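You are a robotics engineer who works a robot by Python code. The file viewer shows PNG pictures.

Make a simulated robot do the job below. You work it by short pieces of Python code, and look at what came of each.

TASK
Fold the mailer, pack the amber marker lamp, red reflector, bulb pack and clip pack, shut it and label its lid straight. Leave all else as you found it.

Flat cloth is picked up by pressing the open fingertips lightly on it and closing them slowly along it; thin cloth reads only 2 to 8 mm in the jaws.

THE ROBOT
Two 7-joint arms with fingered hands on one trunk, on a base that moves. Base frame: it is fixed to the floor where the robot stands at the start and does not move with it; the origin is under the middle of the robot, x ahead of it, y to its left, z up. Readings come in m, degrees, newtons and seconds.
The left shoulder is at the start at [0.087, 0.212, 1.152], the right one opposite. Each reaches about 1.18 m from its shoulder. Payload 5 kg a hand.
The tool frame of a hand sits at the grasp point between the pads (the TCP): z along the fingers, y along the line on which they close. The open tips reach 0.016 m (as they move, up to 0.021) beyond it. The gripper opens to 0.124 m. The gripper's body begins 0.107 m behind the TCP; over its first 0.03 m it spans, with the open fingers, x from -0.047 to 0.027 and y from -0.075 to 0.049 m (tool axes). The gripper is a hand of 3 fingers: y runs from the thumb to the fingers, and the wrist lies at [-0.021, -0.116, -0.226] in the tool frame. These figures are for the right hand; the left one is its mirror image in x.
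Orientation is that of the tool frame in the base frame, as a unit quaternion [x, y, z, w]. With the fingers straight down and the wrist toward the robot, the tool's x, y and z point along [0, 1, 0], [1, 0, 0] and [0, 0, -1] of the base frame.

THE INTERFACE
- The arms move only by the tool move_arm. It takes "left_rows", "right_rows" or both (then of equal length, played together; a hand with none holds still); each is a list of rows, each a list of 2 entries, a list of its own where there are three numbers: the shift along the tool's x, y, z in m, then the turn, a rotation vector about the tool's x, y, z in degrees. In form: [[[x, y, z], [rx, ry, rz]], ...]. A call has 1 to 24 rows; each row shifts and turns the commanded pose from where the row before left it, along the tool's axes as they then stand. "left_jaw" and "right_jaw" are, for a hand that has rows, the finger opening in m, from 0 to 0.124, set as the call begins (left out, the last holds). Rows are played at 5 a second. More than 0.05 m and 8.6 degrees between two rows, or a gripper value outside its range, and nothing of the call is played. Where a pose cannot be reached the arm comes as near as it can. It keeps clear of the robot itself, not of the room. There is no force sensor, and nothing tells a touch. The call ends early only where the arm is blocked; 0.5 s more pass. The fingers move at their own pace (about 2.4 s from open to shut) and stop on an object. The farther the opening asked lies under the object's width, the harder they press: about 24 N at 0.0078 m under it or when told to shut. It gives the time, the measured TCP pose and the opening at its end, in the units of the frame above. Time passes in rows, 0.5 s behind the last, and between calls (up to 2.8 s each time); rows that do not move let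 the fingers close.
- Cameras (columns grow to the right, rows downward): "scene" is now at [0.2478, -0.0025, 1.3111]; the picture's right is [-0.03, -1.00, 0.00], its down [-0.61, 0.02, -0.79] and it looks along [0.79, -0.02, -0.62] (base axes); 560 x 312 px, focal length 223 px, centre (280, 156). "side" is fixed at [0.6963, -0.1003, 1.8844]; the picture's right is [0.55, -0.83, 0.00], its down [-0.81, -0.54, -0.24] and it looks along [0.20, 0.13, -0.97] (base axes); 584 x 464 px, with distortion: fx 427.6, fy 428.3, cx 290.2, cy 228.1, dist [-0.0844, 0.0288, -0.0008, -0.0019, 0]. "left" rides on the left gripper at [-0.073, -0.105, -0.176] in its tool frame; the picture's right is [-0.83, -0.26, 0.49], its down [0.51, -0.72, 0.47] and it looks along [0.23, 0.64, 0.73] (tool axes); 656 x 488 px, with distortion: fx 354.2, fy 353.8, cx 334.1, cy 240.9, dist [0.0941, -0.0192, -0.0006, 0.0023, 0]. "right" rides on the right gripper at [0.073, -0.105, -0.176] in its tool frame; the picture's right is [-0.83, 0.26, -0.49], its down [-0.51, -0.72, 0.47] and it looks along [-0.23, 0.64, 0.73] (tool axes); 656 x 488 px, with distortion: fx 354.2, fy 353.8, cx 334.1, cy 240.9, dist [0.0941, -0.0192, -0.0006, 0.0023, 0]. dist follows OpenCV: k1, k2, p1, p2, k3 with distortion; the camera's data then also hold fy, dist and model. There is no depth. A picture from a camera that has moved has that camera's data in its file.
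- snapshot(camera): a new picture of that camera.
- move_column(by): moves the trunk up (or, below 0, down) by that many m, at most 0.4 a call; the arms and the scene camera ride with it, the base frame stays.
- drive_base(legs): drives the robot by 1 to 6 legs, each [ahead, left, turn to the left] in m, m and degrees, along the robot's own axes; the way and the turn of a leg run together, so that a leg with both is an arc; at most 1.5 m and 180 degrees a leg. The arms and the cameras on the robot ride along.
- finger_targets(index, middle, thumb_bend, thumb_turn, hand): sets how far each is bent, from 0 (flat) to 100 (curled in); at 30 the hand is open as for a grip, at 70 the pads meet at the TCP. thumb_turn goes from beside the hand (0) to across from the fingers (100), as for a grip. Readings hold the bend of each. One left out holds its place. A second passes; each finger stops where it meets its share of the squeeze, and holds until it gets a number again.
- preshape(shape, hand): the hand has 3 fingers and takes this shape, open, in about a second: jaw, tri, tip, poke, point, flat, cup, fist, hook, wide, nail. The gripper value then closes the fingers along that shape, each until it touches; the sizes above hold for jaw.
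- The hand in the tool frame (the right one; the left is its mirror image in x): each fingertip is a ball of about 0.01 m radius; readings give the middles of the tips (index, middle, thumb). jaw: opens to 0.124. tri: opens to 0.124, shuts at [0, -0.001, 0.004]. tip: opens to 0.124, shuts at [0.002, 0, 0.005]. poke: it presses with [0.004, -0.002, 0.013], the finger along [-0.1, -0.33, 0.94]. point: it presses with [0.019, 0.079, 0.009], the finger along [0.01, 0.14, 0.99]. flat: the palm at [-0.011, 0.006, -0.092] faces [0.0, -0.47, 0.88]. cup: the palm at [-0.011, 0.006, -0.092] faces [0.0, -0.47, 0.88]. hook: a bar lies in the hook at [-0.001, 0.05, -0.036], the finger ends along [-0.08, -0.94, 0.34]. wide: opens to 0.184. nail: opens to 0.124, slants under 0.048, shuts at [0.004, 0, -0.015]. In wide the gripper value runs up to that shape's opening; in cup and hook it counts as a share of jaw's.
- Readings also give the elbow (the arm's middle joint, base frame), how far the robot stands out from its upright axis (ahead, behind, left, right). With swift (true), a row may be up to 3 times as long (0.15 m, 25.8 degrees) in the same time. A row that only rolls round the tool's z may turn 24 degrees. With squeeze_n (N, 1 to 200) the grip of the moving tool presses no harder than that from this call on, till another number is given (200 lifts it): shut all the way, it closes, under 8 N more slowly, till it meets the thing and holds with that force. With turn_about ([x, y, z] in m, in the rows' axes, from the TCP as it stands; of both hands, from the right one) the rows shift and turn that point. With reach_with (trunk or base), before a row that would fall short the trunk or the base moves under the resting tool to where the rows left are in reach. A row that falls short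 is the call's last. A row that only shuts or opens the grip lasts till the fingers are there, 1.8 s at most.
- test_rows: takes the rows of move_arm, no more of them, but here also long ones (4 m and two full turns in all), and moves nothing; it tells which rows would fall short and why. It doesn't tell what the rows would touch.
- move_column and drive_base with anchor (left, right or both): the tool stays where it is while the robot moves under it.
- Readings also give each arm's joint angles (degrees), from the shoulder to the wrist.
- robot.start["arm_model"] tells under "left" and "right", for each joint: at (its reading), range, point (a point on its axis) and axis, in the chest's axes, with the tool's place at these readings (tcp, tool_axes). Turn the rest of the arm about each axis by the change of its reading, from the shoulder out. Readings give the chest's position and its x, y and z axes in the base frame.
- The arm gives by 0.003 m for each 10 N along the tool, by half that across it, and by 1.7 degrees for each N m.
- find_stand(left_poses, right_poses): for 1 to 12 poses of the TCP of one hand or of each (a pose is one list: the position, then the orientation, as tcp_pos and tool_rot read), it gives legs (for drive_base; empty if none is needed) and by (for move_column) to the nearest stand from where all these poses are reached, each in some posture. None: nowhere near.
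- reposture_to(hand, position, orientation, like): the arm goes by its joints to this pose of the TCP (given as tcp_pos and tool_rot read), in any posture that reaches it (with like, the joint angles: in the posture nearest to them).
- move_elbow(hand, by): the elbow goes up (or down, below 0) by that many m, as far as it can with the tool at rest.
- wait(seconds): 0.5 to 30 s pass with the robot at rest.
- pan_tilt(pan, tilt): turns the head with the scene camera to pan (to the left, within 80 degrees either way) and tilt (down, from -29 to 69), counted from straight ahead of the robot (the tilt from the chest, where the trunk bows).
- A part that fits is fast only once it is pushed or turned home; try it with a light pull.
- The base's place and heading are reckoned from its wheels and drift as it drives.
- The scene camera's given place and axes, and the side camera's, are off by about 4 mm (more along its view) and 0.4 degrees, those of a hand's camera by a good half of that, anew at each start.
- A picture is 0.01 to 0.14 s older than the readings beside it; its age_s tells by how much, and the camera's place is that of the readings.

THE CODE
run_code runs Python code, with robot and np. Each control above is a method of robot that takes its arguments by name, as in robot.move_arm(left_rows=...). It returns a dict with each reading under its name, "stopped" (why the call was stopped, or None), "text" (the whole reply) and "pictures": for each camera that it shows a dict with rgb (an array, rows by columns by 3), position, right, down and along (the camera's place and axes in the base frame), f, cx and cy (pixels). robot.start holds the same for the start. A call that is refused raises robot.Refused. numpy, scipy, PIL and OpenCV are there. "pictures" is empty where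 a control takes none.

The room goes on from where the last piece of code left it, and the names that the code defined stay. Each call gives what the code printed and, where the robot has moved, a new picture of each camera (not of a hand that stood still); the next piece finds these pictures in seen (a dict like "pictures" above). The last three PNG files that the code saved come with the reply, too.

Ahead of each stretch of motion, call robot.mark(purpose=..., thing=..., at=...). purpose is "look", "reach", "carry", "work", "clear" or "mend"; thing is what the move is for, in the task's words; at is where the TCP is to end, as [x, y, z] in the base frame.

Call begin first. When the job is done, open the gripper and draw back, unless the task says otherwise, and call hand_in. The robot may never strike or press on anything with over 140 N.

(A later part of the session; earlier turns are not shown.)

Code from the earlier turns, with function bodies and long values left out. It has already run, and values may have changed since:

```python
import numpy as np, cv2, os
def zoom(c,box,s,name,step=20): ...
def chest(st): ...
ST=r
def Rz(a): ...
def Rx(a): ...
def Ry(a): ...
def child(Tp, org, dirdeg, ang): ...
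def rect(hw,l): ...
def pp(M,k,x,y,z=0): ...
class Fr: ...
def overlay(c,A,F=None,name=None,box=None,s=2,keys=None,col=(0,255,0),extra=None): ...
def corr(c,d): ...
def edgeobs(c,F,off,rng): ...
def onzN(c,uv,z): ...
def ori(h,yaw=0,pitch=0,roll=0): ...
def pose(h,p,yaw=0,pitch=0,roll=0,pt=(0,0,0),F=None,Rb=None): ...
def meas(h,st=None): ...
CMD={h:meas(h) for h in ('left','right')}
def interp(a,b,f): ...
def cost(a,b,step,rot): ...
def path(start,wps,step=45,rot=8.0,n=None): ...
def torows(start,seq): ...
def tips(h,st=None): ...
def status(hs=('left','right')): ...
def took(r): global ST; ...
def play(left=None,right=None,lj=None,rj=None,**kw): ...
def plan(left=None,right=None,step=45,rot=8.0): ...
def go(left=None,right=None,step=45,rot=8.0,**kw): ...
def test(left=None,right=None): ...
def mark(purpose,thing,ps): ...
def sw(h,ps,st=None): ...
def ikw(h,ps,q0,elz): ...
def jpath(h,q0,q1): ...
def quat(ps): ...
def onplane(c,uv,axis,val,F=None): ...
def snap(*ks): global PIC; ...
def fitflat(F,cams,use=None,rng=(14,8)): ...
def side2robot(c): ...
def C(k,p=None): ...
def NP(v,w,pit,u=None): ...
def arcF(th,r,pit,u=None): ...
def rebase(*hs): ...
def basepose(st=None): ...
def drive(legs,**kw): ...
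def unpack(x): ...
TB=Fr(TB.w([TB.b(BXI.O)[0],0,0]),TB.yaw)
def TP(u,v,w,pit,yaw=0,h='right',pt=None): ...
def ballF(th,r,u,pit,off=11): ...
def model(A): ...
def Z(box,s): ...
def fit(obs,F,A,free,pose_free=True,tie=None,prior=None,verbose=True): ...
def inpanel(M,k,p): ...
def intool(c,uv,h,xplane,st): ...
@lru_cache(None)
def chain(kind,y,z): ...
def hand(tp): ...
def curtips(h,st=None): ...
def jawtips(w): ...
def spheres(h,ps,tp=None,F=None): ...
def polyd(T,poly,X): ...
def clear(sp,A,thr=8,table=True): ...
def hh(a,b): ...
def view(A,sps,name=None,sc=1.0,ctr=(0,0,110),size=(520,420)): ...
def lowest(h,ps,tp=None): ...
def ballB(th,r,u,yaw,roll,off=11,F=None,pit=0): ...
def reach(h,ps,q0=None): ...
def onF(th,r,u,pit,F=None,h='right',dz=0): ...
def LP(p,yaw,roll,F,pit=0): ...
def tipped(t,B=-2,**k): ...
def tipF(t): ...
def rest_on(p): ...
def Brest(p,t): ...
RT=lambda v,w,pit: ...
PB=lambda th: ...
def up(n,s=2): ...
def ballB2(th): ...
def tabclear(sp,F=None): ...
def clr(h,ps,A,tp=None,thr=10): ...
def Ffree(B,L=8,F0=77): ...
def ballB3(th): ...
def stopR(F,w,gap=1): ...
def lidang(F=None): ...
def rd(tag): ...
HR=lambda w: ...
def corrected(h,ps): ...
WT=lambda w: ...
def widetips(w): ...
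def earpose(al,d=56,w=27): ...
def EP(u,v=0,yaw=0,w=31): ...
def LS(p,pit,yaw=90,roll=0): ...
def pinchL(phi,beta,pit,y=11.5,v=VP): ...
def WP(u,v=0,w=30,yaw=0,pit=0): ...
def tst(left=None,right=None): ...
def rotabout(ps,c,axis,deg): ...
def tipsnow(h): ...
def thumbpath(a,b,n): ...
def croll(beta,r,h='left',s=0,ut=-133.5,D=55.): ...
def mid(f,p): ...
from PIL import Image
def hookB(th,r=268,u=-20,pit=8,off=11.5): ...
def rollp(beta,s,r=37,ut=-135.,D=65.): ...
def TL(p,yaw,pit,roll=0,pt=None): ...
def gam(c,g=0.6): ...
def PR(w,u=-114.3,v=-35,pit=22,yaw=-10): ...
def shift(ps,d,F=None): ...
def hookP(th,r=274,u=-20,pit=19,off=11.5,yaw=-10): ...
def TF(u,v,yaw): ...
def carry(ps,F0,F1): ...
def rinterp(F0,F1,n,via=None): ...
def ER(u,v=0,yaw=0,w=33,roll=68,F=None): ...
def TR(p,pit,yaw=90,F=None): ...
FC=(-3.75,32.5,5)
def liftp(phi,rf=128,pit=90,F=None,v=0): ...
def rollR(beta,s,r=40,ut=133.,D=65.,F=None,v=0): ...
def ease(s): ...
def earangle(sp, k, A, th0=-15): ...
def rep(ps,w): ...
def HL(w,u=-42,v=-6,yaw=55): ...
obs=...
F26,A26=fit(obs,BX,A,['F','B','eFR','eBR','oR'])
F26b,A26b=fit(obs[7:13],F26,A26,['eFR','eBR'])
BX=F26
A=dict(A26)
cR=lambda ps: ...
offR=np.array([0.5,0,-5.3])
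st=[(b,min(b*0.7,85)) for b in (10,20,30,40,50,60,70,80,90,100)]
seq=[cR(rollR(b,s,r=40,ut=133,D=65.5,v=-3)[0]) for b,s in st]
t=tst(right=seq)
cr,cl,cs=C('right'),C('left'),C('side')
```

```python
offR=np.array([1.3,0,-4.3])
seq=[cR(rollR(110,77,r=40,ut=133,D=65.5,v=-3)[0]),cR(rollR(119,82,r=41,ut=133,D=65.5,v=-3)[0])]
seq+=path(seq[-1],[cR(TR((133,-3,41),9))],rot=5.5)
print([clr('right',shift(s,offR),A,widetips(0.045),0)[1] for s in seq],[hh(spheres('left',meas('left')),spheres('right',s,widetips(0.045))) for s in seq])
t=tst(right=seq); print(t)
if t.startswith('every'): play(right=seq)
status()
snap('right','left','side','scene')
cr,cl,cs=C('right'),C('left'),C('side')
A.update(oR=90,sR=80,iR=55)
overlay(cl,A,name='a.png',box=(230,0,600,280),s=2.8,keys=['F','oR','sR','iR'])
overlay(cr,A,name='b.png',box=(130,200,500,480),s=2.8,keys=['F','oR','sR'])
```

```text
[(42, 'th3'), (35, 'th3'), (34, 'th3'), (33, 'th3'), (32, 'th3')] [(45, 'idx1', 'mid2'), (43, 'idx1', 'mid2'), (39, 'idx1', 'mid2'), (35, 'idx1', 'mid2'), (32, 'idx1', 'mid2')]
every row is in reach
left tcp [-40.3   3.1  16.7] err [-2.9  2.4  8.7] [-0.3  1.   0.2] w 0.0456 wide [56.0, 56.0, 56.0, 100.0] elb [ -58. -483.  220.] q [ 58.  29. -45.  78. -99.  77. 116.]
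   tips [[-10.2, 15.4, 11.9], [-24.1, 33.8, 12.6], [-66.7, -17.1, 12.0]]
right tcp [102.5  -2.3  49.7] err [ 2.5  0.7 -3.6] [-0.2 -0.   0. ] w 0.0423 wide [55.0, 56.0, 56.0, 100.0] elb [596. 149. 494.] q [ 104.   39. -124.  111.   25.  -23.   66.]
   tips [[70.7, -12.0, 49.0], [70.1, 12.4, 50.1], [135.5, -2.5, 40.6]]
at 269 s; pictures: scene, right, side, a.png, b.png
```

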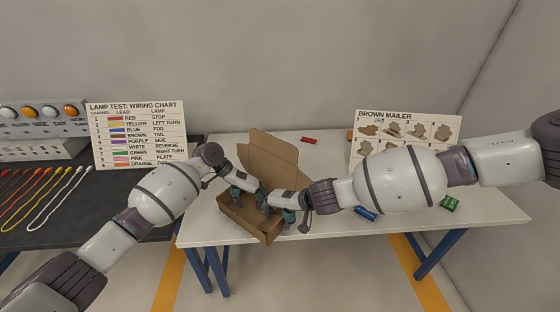

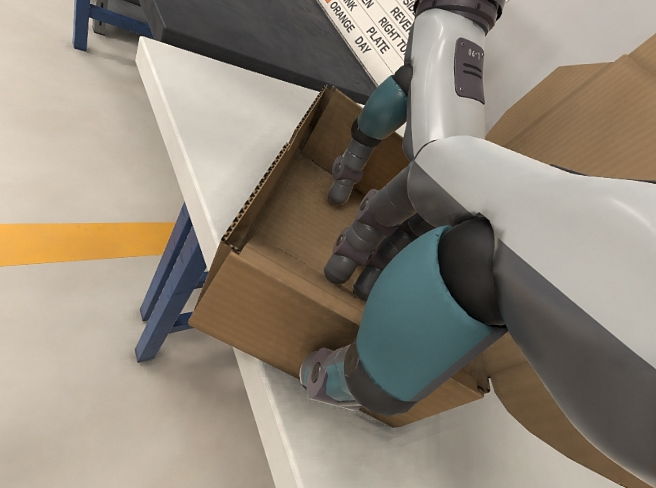

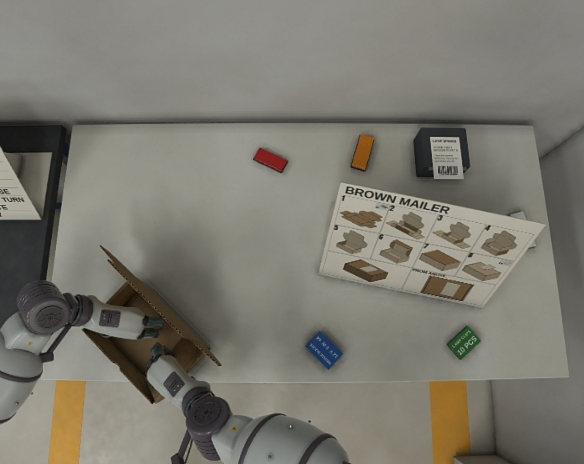

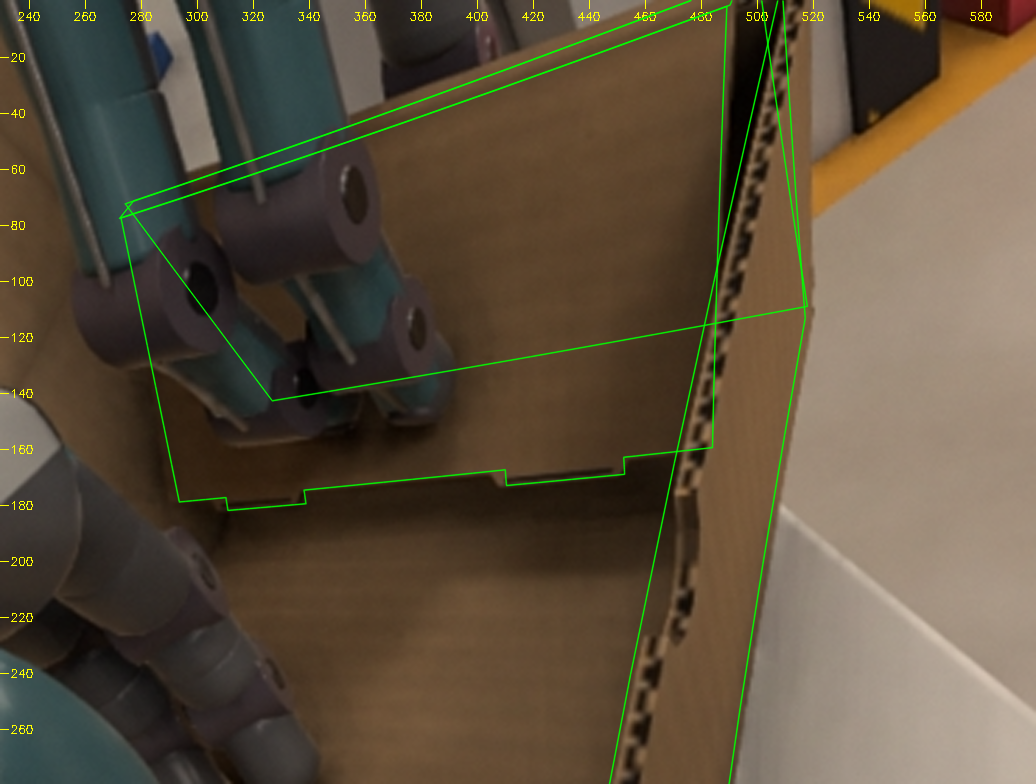

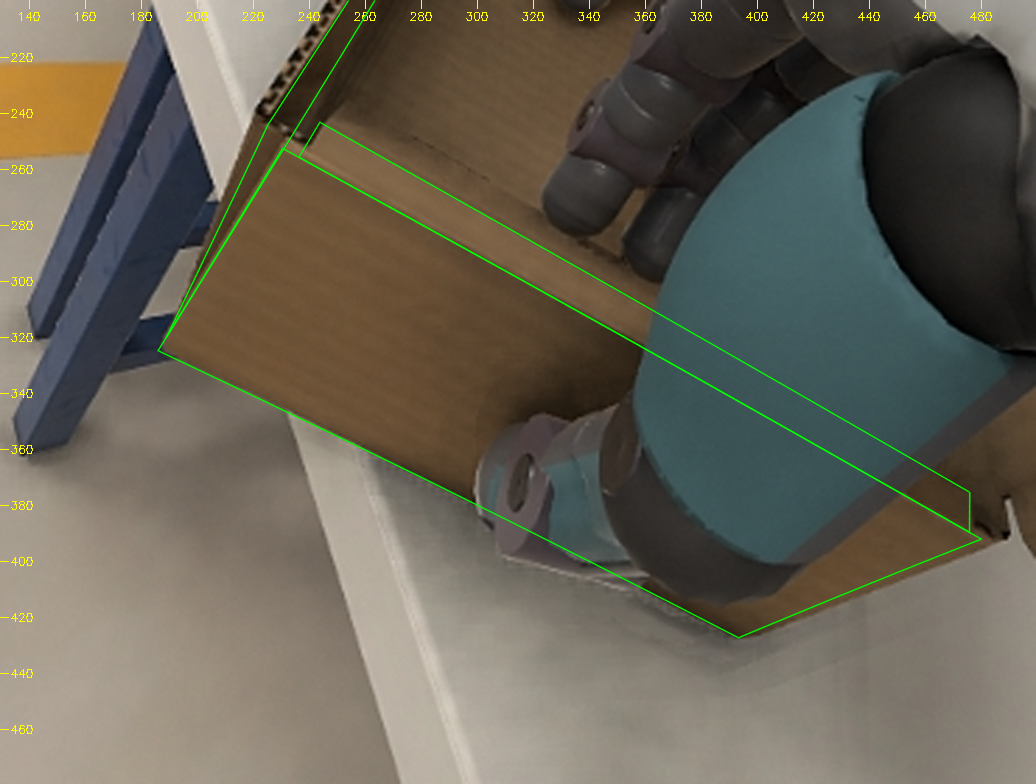

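```python
offR=np.array([2.2,0.5,-3.6])
Pq=cR(pose('right',(117.0,-2,46),90,2,0))
seq=path(CMD['right'],[Pq],n=7)+[Pq]*4
t=tst(right=seq); print(t)
if t.startswith('every'): play(right=seq,rj=0.0,squeeze_n=24)
status()
snap('right','left','side','scene')
cr,cl,cs=C('right'),C('left'),C('side')
A.update(oR=90,sR=88,iR=92)
c2=dict(cl); c2['rgb']=gam(cl)
overlay(c2,A,name='a.png',box=(230,0,600,280),s=2.8,keys=['F','oR','sR','iR'])
overlay(cr,A,name='b.png',box=(130,150,500,480),s=2.8,keys=['F','oR','sR'])
```

```text
every row is in reach
left tcp [-39.8   4.4  16.7] err [-2.4  3.8  8.7] [-0.3  1.   0.4] w 0.0472 wide [56.0, 56.0, 54.0, 100.0] elb [ -54. -483.  221.] q [ 58.  29. -45.  78. -99.  77. 116.]
   tips [[-9.7, 16.8, 11.9], [-23.7, 35.2, 12.6], [-67.4, -16.1, 13.4]]
right tcp [115.5  -1.3  45.9] err [ 0.7  1.2 -3.7] [-0.1 -0.2  0.2] w 0.0355 wide [59.0, 58.0, 60.0, 100.0] elb [565. 145. 540.] q [ 111.   34. -132.  110.   36.  -23.   64.]
   tips [[89.0, -9.7, 42.2], [87.5, 14.4, 41.6], [137.8, -2.6, 43.2]]
at 272 s; pictures: scene, right, side, a.png, b.png
```

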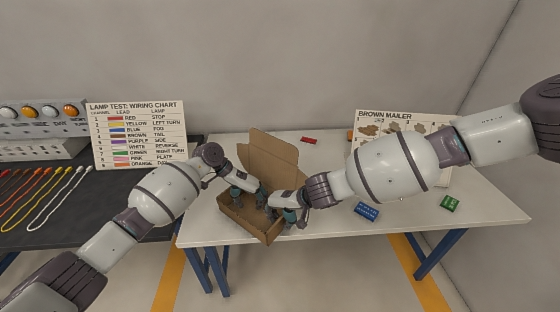

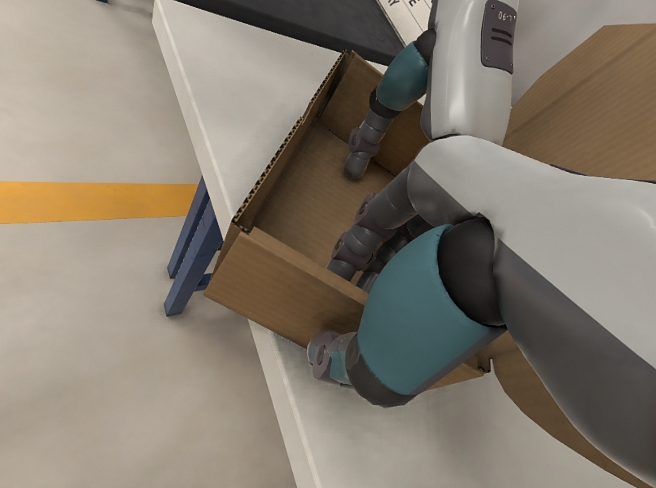

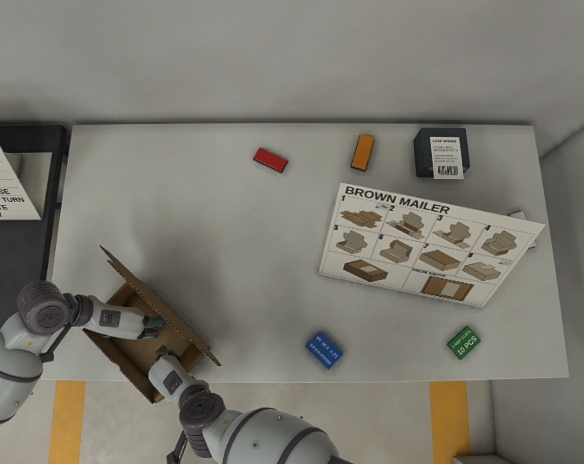

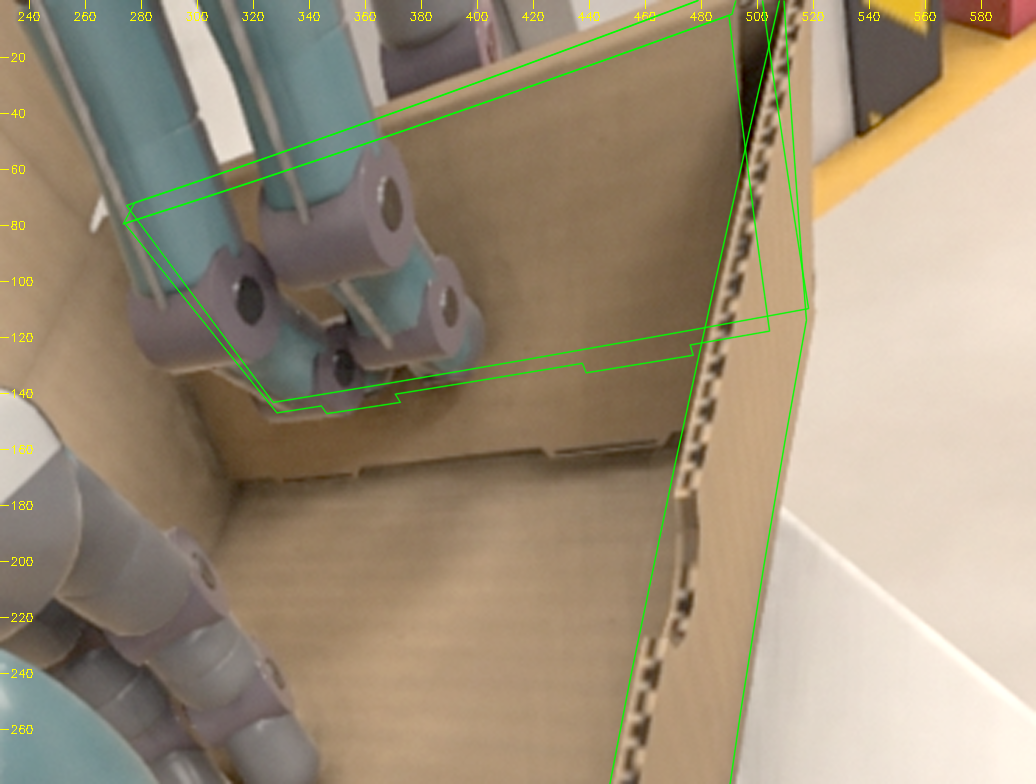

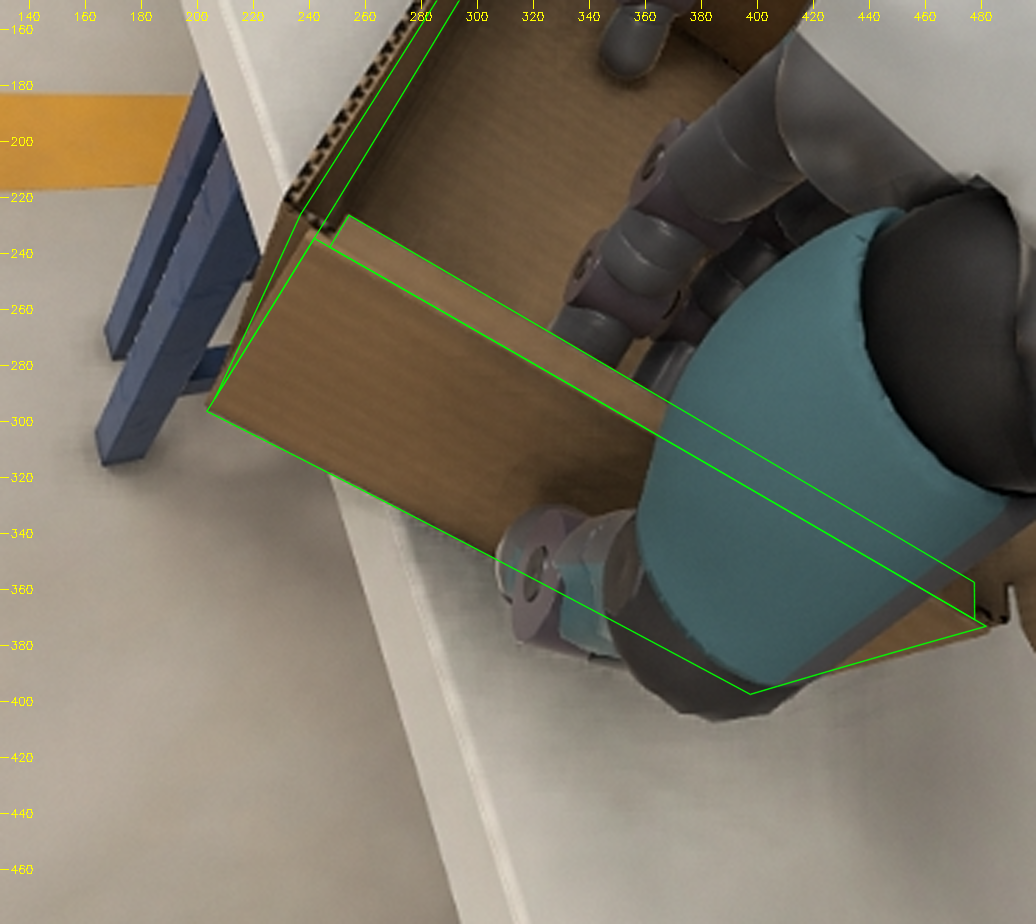

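```python
for i in range(2):
    play(right=[CMD['right']]*5,rj=0.0,squeeze_n=24); print(ST['time_s'],ST['right_width'],tips('right').round(1).tolist())
    if ST['right_width']<0.011: break
status()
snap('right','left','side','scene')
cr,cl,cs=C('right'),C('left'),C('side')
c2=dict(cl); c2['rgb']=gam(cl)
overlay(c2,A,name='a.png',box=(230,0,600,280),s=2.8,keys=['F','oR','sR','iR'])
overlay(cr,A,name='b.png',box=(130,150,500,480),s=2.8,keys=['F','oR','sR'])
```

```text
274.8 0.0355 [[89.2, -9.8, 42.0], [87.7, 14.3, 41.4], [138.0, -2.6, 43.0]]
275.9 0.0355 [[89.2, -9.8, 42.0], [87.7, 14.3, 41.4], [138.0, -2.6, 43.0]]
left tcp [-39.5   4.4  17.1] err [-2.1  3.7  9.1] [-0.3  1.   0.4] w 0.0458 wide [56.0, 56.0, 56.0, 100.0] elb [ -54. -483.  221.] q [ 58.  29. -45.  78. -99.  77. 117.]
   tips [[-9.4, 16.8, 12.3], [-23.4, 35.2, 13.0], [-65.6, -15.7, 12.0]]
right tcp [115.7  -1.4  45.7] err [ 0.9  1.1 -3.9] [-0.1 -0.2  0.2] w 0.0355 wide [59.0, 58.0, 60.0, 100.0] elb [565. 145. 540.] q [ 111.   34. -132.  110.   36.  -23.   64.]
   tips [[89.2, -9.8, 42.0], [87.7, 14.3, 41.4], [138.0, -2.6, 43.0]]
at 276 s; pictures: scene, side, a.png, b.png
```

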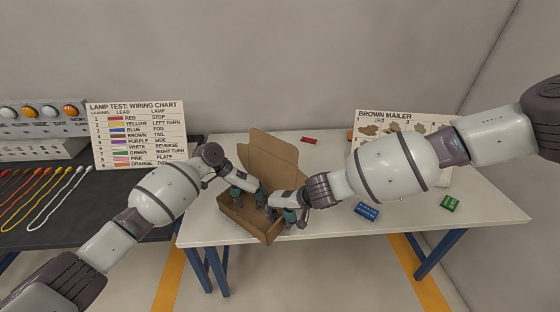

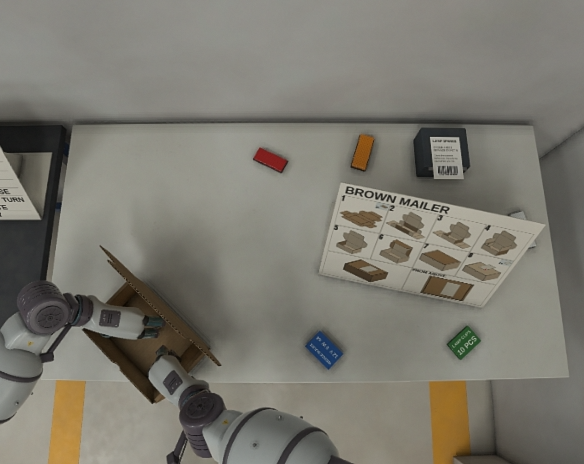

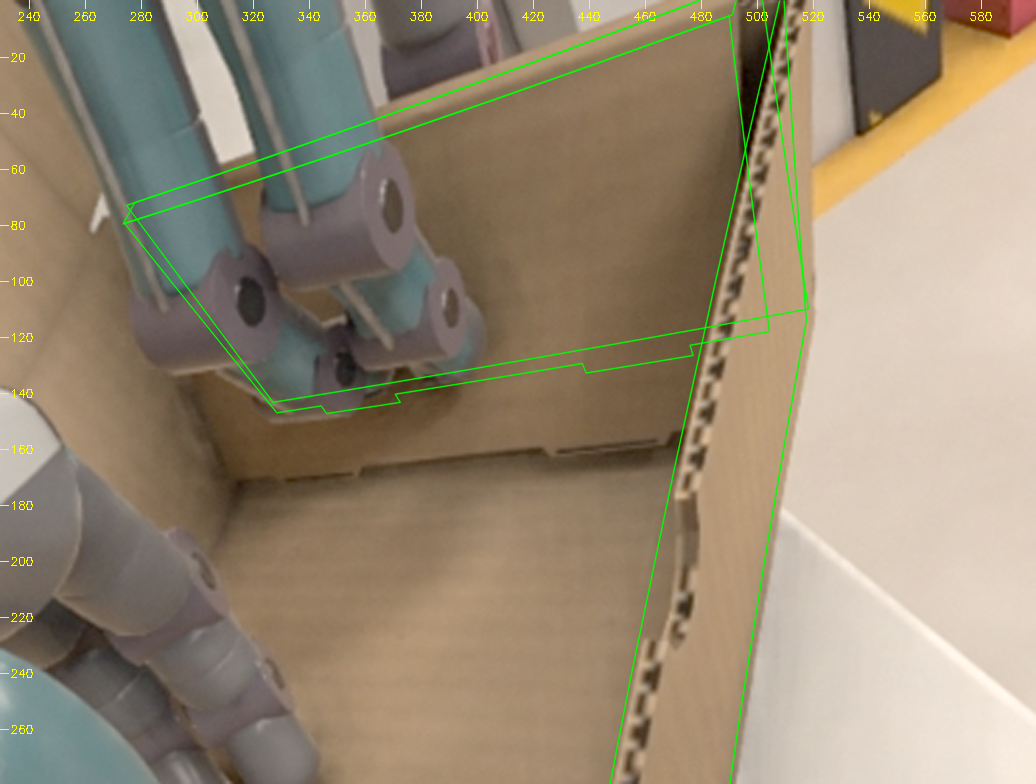

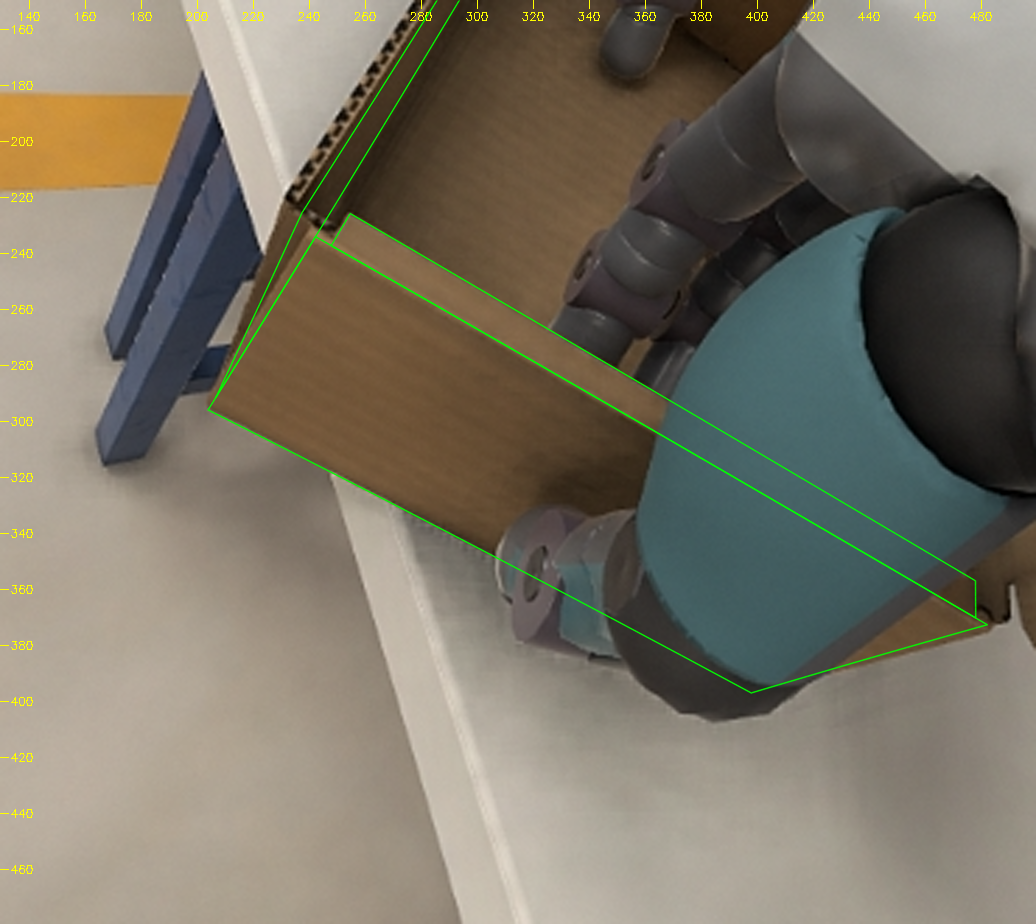

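```python
play(right=[CMD['right']],squeeze_n=60) if False else None
for i in range(4):
    r=took(robot.finger_targets(hand='right',index=72,middle=72,thumb_bend=70)); t=tips('right'); print(ST['right_bend'],t.round(1).tolist())
    if t[2,0]-t[:2,0].mean()<28: break
status()
snap('right','left','side','scene')
cr,cl,cs=C('right'),C('left'),C('side')
c2=dict(cl); c2['rgb']=gam(cl)
overlay(c2,A,name='a.png',box=(230,0,600,280),s=2.8,keys=['F','oR','sR','iR'])
overlay(cr,A,name='b.png',box=(130,150,500,480),s=2.8,keys=['F','oR','sR'])
```

```text
[59.0, 59.0, 72.0, 100.0] [[94.5, -12.9, 39.2], [93.7, 12.9, 39.6], [129.8, -4.5, 40.7]]
[67.0, 68.0, 70.0, 100.0] [[101.4, -12.7, 41.7], [101.9, 12.2, 41.1], [135.2, -2.1, 39.3]]
[70.0, 71.0, 70.0, 100.0] [[108.8, -10.4, 40.2], [110.1, 13.7, 42.0], [134.1, -0.1, 37.3]]
left tcp [-36.1   4.5  18. ] err [ 1.3  3.8 10. ] [-0.2  0.8  0.5] w 0.0448 wide [56.0, 56.0, 56.0, 100.0] elb [ -57. -484.  217.] q [ 58.  29. -45.  78. -99.  77. 117.]
   tips [[-6.0, 16.9, 13.3], [-20.0, 35.3, 14.1], [-61.6, -15.9, 13.1]]
right tcp [118.3  -1.4  44.1] err [ 3.5  1.1 -5.5] [-0.1 -0.3  0.2] w 0.0113 fingers [70.0, 71.0, 70.0, 100.0] elb [565. 144. 541.] q [ 111.   34. -132.  110.   36.  -23.   64.]
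   tips [[108.8, -10.4, 40.2], [110.1, 13.7, 42.0], [134.1, -0.1, 37.3]]
at 282 s; pictures: scene, right, side, a.png, b.png
```

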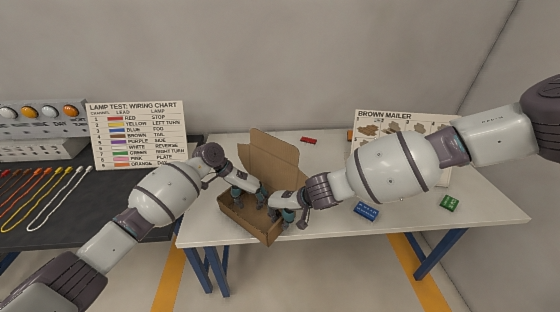

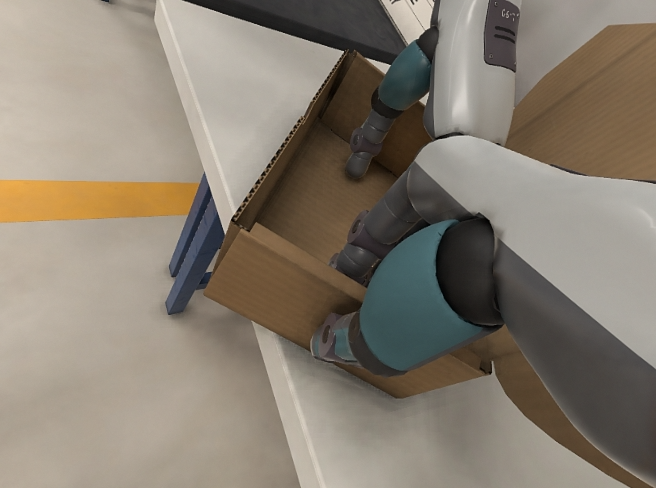

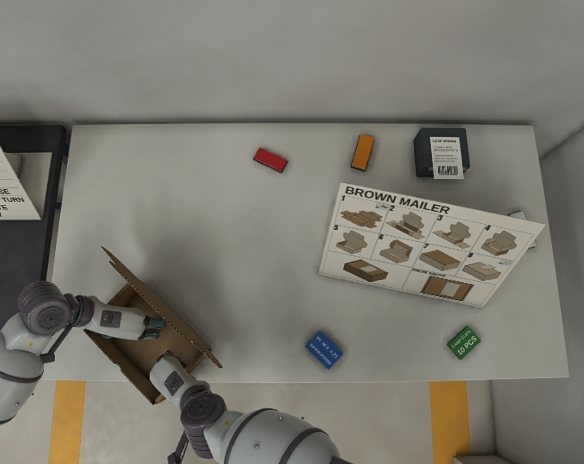

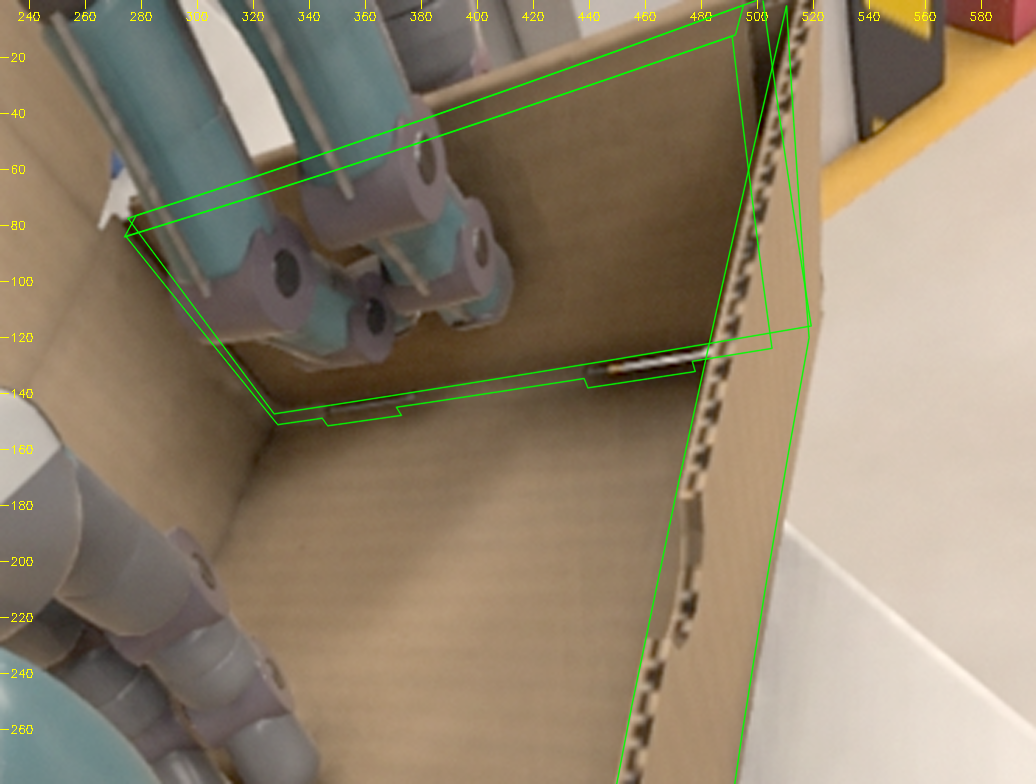

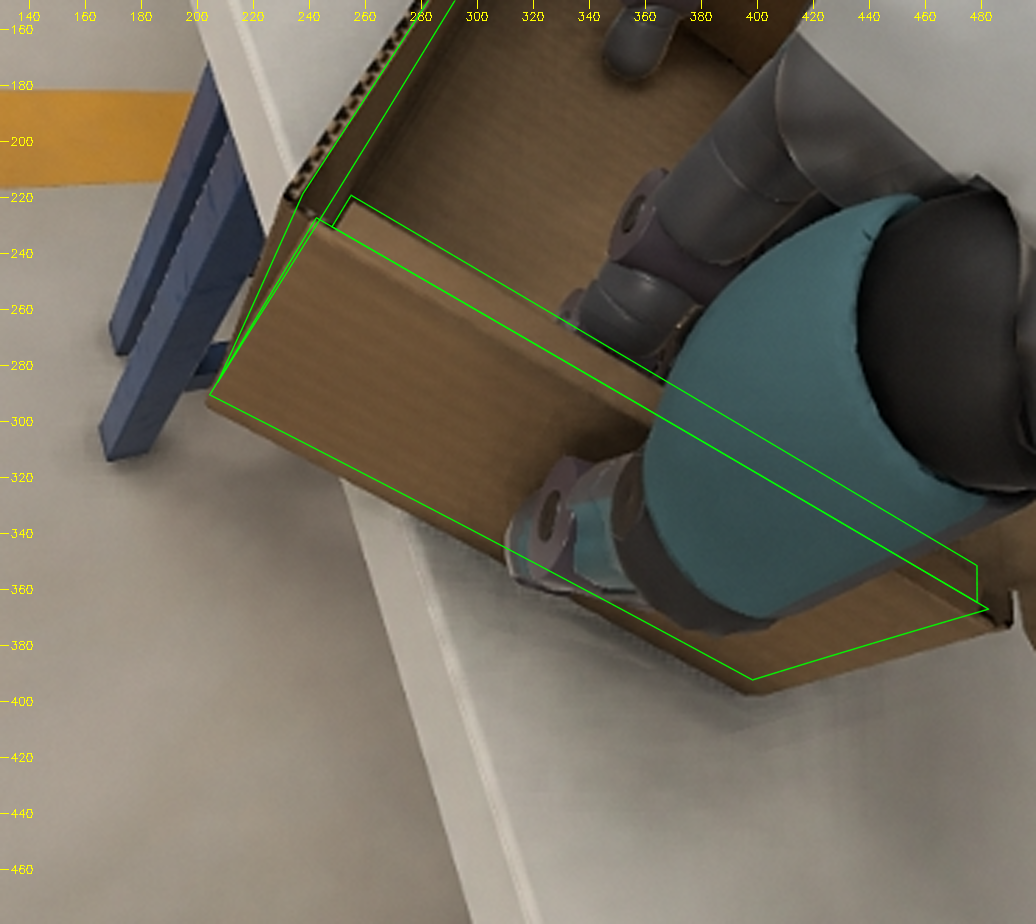

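```python
im0=zoom(gam(cl,0.5),(330,105,500,165),6,'a.png',10)
th=tips('right')[2]; Rc=CMD['right']
seq=[shift(rotabout(Rc,th-[3,0,-5],(0,1,0),-a),(0,0,-dz)) for a,dz in ((4,2),(8,4),(12,6))]
t=tst(right=seq); print(t,[BX.b(s[0]).round(1) for s in seq],hh(spheres('left',meas('left')),spheres('right',seq[-1])))
mark('work','right inner wall, its top down',seq[-1])
if t.startswith('every'): play(right=seq)
status()
snap('right','left','side','scene')
cr,cl,cs=C('right'),C('left'),C('side')
im1=zoom(gam(cl,0.5),(330,105,500,165),6,'a.png',10)
Image.fromarray(np.vstack([im0,im1])).save('a.png')
zoom(cr,(170,130,370,330),4.5,'b.png')
```

```text
every row is in reach [array([114.3,  -2.5,  46.4]), array([113.9,  -2.5,  43.3]), array([113.6,  -2.5,  40.1])] (36, 'idx1', 'mid1')
left tcp [-36.8   3.6  15.8] err [0.7 2.9 7.8] [-0.2  0.8  0.5] w 0.0469 wide [56.0, 56.0, 55.0, 100.0] elb [ -57. -485.  219.] q [ 58.  29. -45.  78. -99.  77. 117.]
   tips [[-6.7, 16.0, 11.1], [-20.7, 34.4, 11.9], [-63.3, -16.5, 12.1]]
right tcp [113.5  -3.3  39.1] err [-0.2 -0.8 -1. ] [-0.1 -0.4  0.2] w 0.0112 fingers [72.0, 72.0, 67.0, 100.0] elb [475. 117. 600.] q [ 119.   22. -141.  106.   62.  -21.   51.]
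   tips [[109.3, -11.1, 35.9], [109.4, 13.3, 37.9], [133.7, -2.3, 38.8]]
at 283 s; pictures: scene, right, side, a.png, b.png
```

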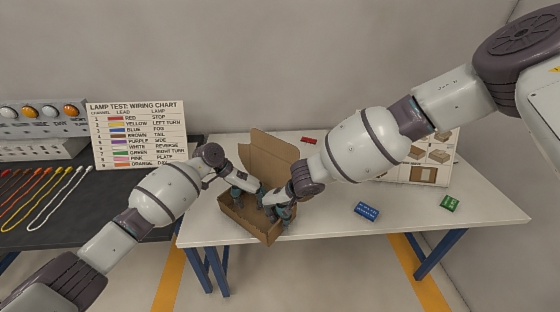

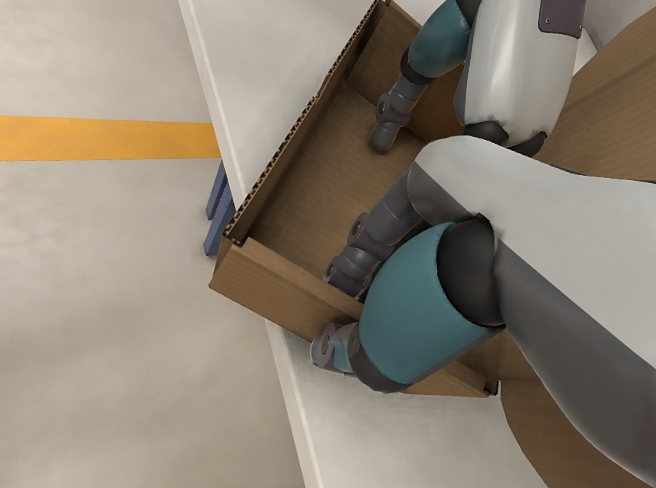

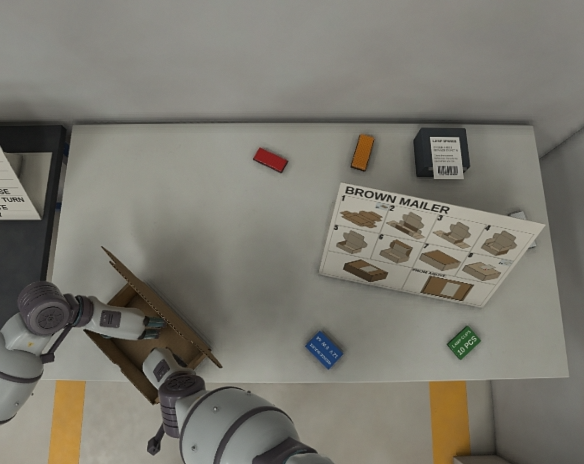

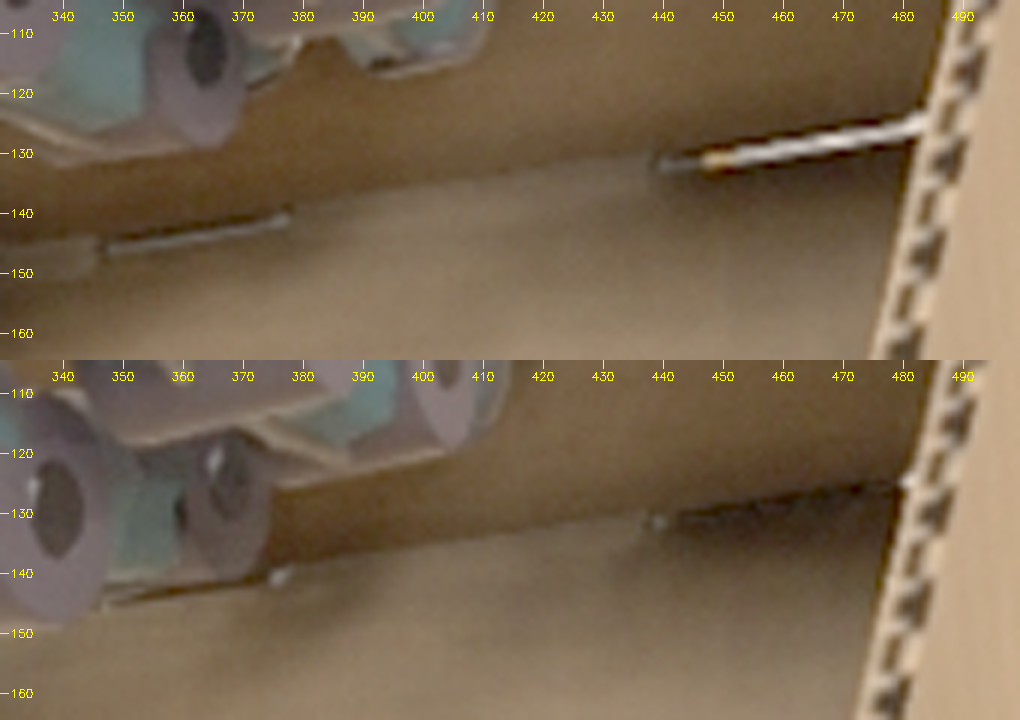

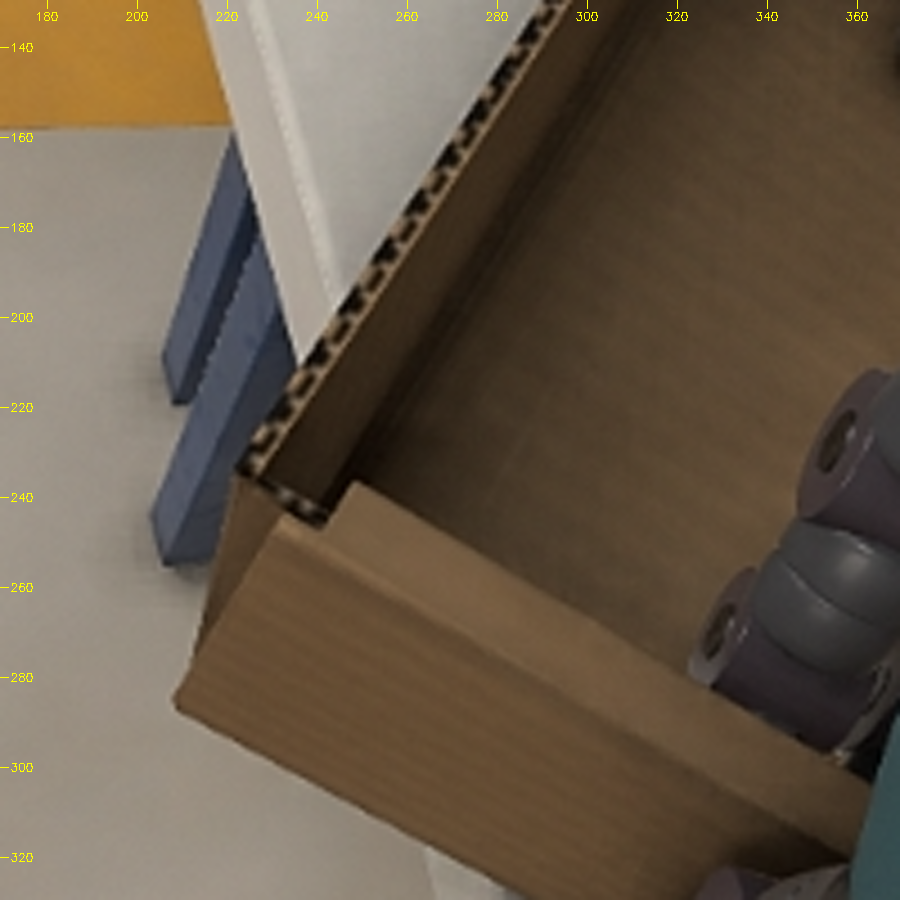

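```python
th=tips('right')[2]; Rc=CMD['right']
seq=[shift(rotabout(Rc,th,(0,1,0),-a),(0,0,-dz)) for a,dz in ((2.5,3),(5,6.5))]
t=tst(right=seq); print(t,hh(spheres('left',meas('left')),spheres('right',seq[-1])))
if t.startswith('every'): play(right=seq)
status()
snap('right','left','side','scene')
cr,cl,cs=C('right'),C('left'),C('side')
im2=zoom(gam(cl,0.5),(330,105,500,165),6,'a.png',10)
Image.fromarray(np.vstack([im1,im2])).save('a.png')
zoom(cr,(170,130,370,330),4.5,'b.png')
```

```text
every row is in reach (30, 'idx1', 'palm')
left tcp [-36.5   3.2  17.9] err [0.9 2.6 9.9] [-0.1  0.8  0.5] w 0.0469 wide [56.0, 56.0, 55.0, 100.0] elb [ -54. -485.  222.] q [ 58.  28. -45.  78. -99.  77. 116.]
   tips [[-6.4, 15.7, 13.2], [-20.4, 34.0, 14.0], [-62.9, -15.4, 13.4]]
right tcp [112.3  -2.7  34.5] err [-1.3 -0.2  2.7] [0.3 0.7 0.5] w 0.0137 fingers [72.0, 72.0, 70.0, 100.0] elb [457. 108. 602.] q [ 119.   20. -141.  103.   72.  -23.   43.]
   tips [[108.6, -11.4, 31.6], [108.5, 13.7, 34.7], [135.0, -0.7, 33.7]]
at 284 s; pictures: scene, right, side, a.png, b.png
```

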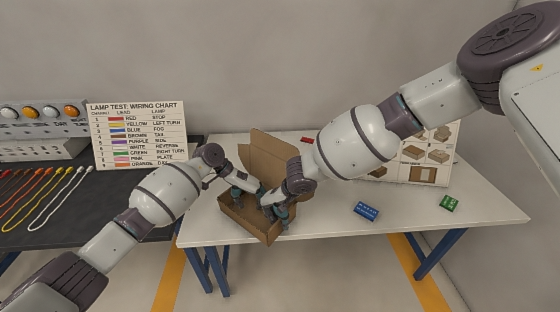

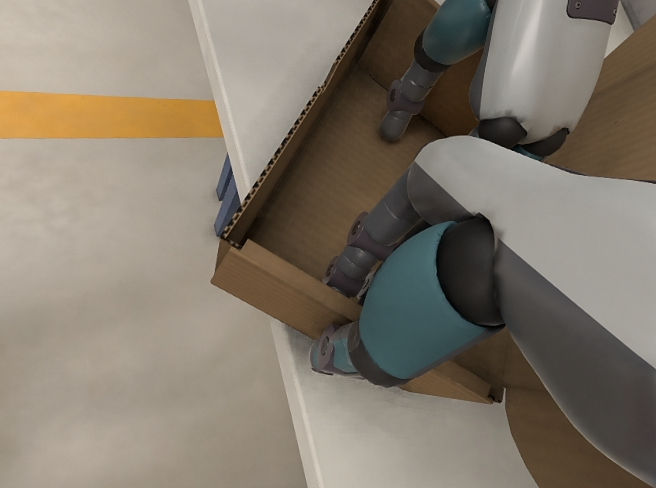

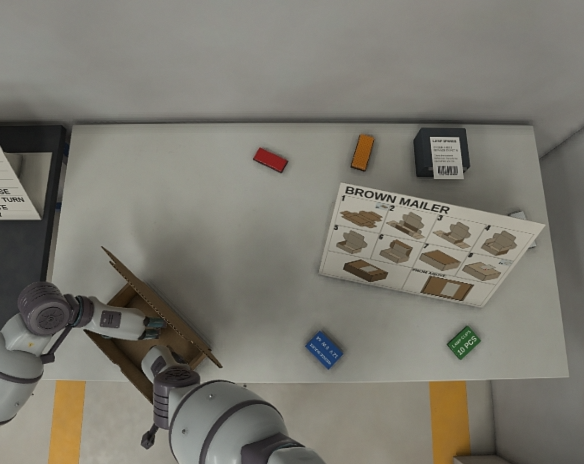

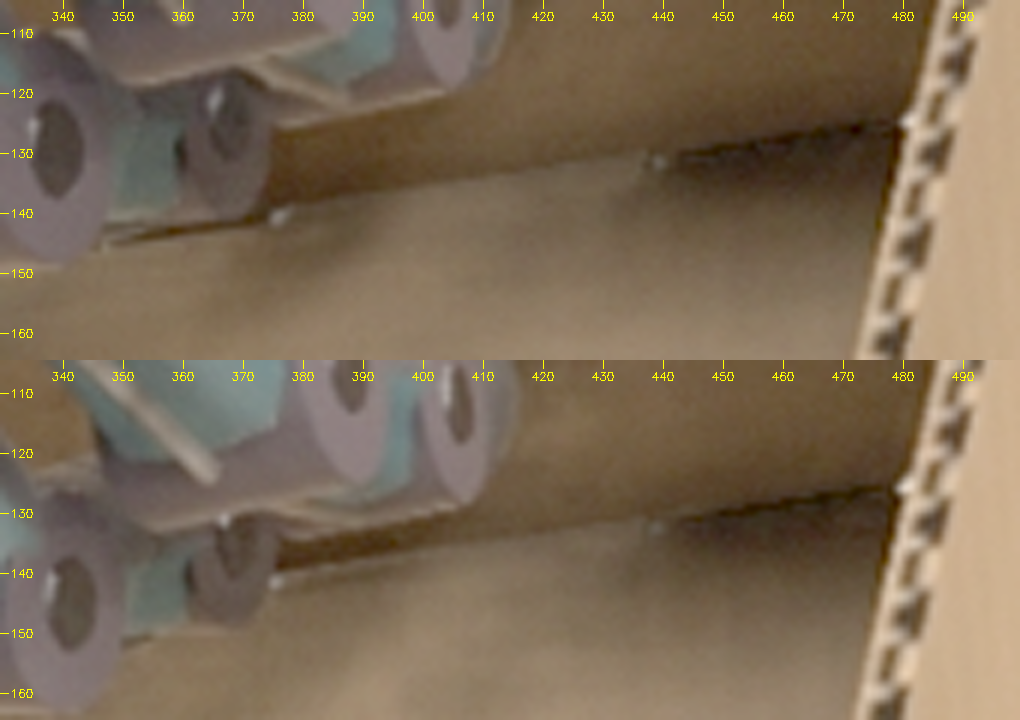

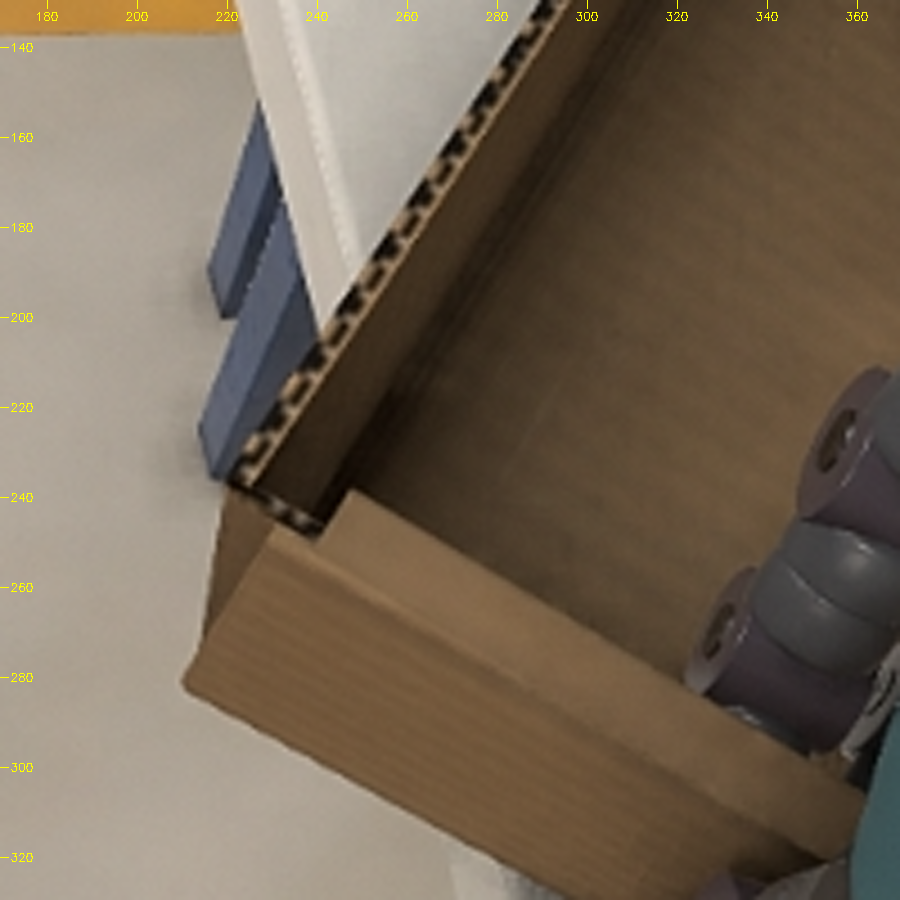

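```python
BX=Fr(BX.O+BX.R@np.array([0.0035,0.0005,0]),BX.yaw); A.update(oR=90,sR=88,iR=92,eFR=90,eBR=90,F=85,B=84.3,L=0)
def DS(h,p,yaw=0,w=146,roll=72,F=None):
    s=1 if h=='right' else -1
    return pose(h,(s*p[0],p[1],w),yaw,0,roll,pt=FC,F=F)
def dpt(th,vc,r=50,off=11.5):
    t=np.radians(th); return (110.3+r*np.cos(t)+off*np.sin(t),vc-r*np.sin(t)+off*np.cos(t))
prof=[(0,92),(10,78),(25,72),(42,70),(60,71),(78,75),(96,82),(114,90),(132,95),(148,98),(162,100),(174,101)]
def sweep(h,F=None): return [DS(h,dpt(th,vc),yaw=-max(0,th-70)*0.3,F=F) for th,vc in prof]
tp45=widetips(0.045); Ls=spheres('left',meas('left'))
for (th,vc),ps in zip(prof,sweep('right')):
    A2=dict(A); A2['dR']=th; d=np.degrees(np.arcsin((vc-77)/142)); A2['B']=float(np.clip(90-d,84,91)); A2['L']=(90-d-A2['B'])*2.15
    print(th,np.round(dpt(th,vc)),clr('right',ps,A2,tp45,6)[0],hh(Ls,spheres('right',ps,tp45)))
Rup=shift(CMD['right'],(4,-3,72))
Rv=(BX.w(np.array([175,-5,140.])),interp(CMD['right'],DS('right',(215,110)),0.35)[1])
W=[Rup,Rv,DS('right',(222,108)),DS('right',(162,110))]
seqA=[shift(CMD['right'],(2,0,6))]*3+path(shift(CMD['right'],(2,0,6)),W)
for s in seqA[3:]: print(BX.b(s[0]).round(0),clr('right',s,A,tp45,8)[0])
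print(len(seqA),tst(right=seqA[2::2]+[seqA[-1]]+sweep('right')[::2]+[sweep('right')[-1]]))
```

```text
0 [160. 104.] [(-1, 'dR', 'idx3'), (1, 'dR', 'mid3')] (149, 'idx1', 'th3')
10 [162.  81.] [(0, 'dR', 'idx3'), (1, 'dR', 'mid3')] (148, 'palm', 'th3')
25 [160.  61.] [(0, 'dR', 'idx3'), (2, 'dR', 'mid3')] (148, 'palm', 'th3')
42 [155.  45.] [(-1, 'dR', 'idx3'), (3, 'dR', 'mid3')] (144, 'palm', 'idx3')
60 [145.  33.] [(-2, 'dR', 'idx3'), (4, 'dR', 'mid3')] (132, 'palm', 'idx3')
78 [132.  28.] [(-3, 'dR', 'idx3'), (5, 'dR', 'mid3')] (119, 'palm', 'idx3')
96 [117.  31.] [(-3, 'dR', 'idx3'), (5, 'dR', 'mid3')] (103, 'palm', 'th3')
114 [100.  40.] [(-2, 'dR', 'idx3'), (4, 'dR', 'mid3')] (80, 'palm', 'th3')
132 [85. 50.] [(-1, 'dR', 'idx3'), (4, 'dR', 'mid3')] (57, 'palm', 'th3')
148 [74. 62.] [(1, 'dR', 'idx3'), (3, 'dR', 'mid3')] (39, 'palm', 'th3')
162 [66. 74.] [(2, 'dR', 'idx3'), (2, 'dR', 'mid3'), (5, 'dR', 'idx2'), (6, 'dR', 'mid2')] (28, 'palm', 'th3')
174 [62. 84.] [(2, 'dR', 'mid2'), (2, 'dR', 'mid3'), (3, 'dR', 'idx3'), (4, 'dR', 'idx2'), (5, 'L', 'mid2'), (6, 'L', 'mid3')] (24, 'palm', 'th3')
[113.  -5.  82.] []
[120.  -6. 107.] []
[131.  -6. 114.] []
[143.  -6. 121.] []
[154.  -5. 128.] []
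[166.  -5. 135.] []
[176.  -3. 140.] []
[181.   5. 141.] []
[186.  13. 142.] []
[191.  21. 144.] [(3, 'dR', 'mid1'), (4, 'dR', 'mid2')]
[197.  29. 145.] [(7, 'dR', 'idx1'), (7, 'dR', 'idx2'), (7, 'dR', 'mid2'), (8, 'dR', 'mid3')]
[202.  38. 146.] [(8, 'dR', 'idx2')]
[207.  46. 147.] []
[212.  54. 148.] []
[217.  62. 149.] []
[222.  70. 150.] []
[210.  76. 151.] []
[166.  78. 151.] [(6, 'dR', 'idx3')]
21 every row is in reach
at 284 s; pictures: scene, side
```

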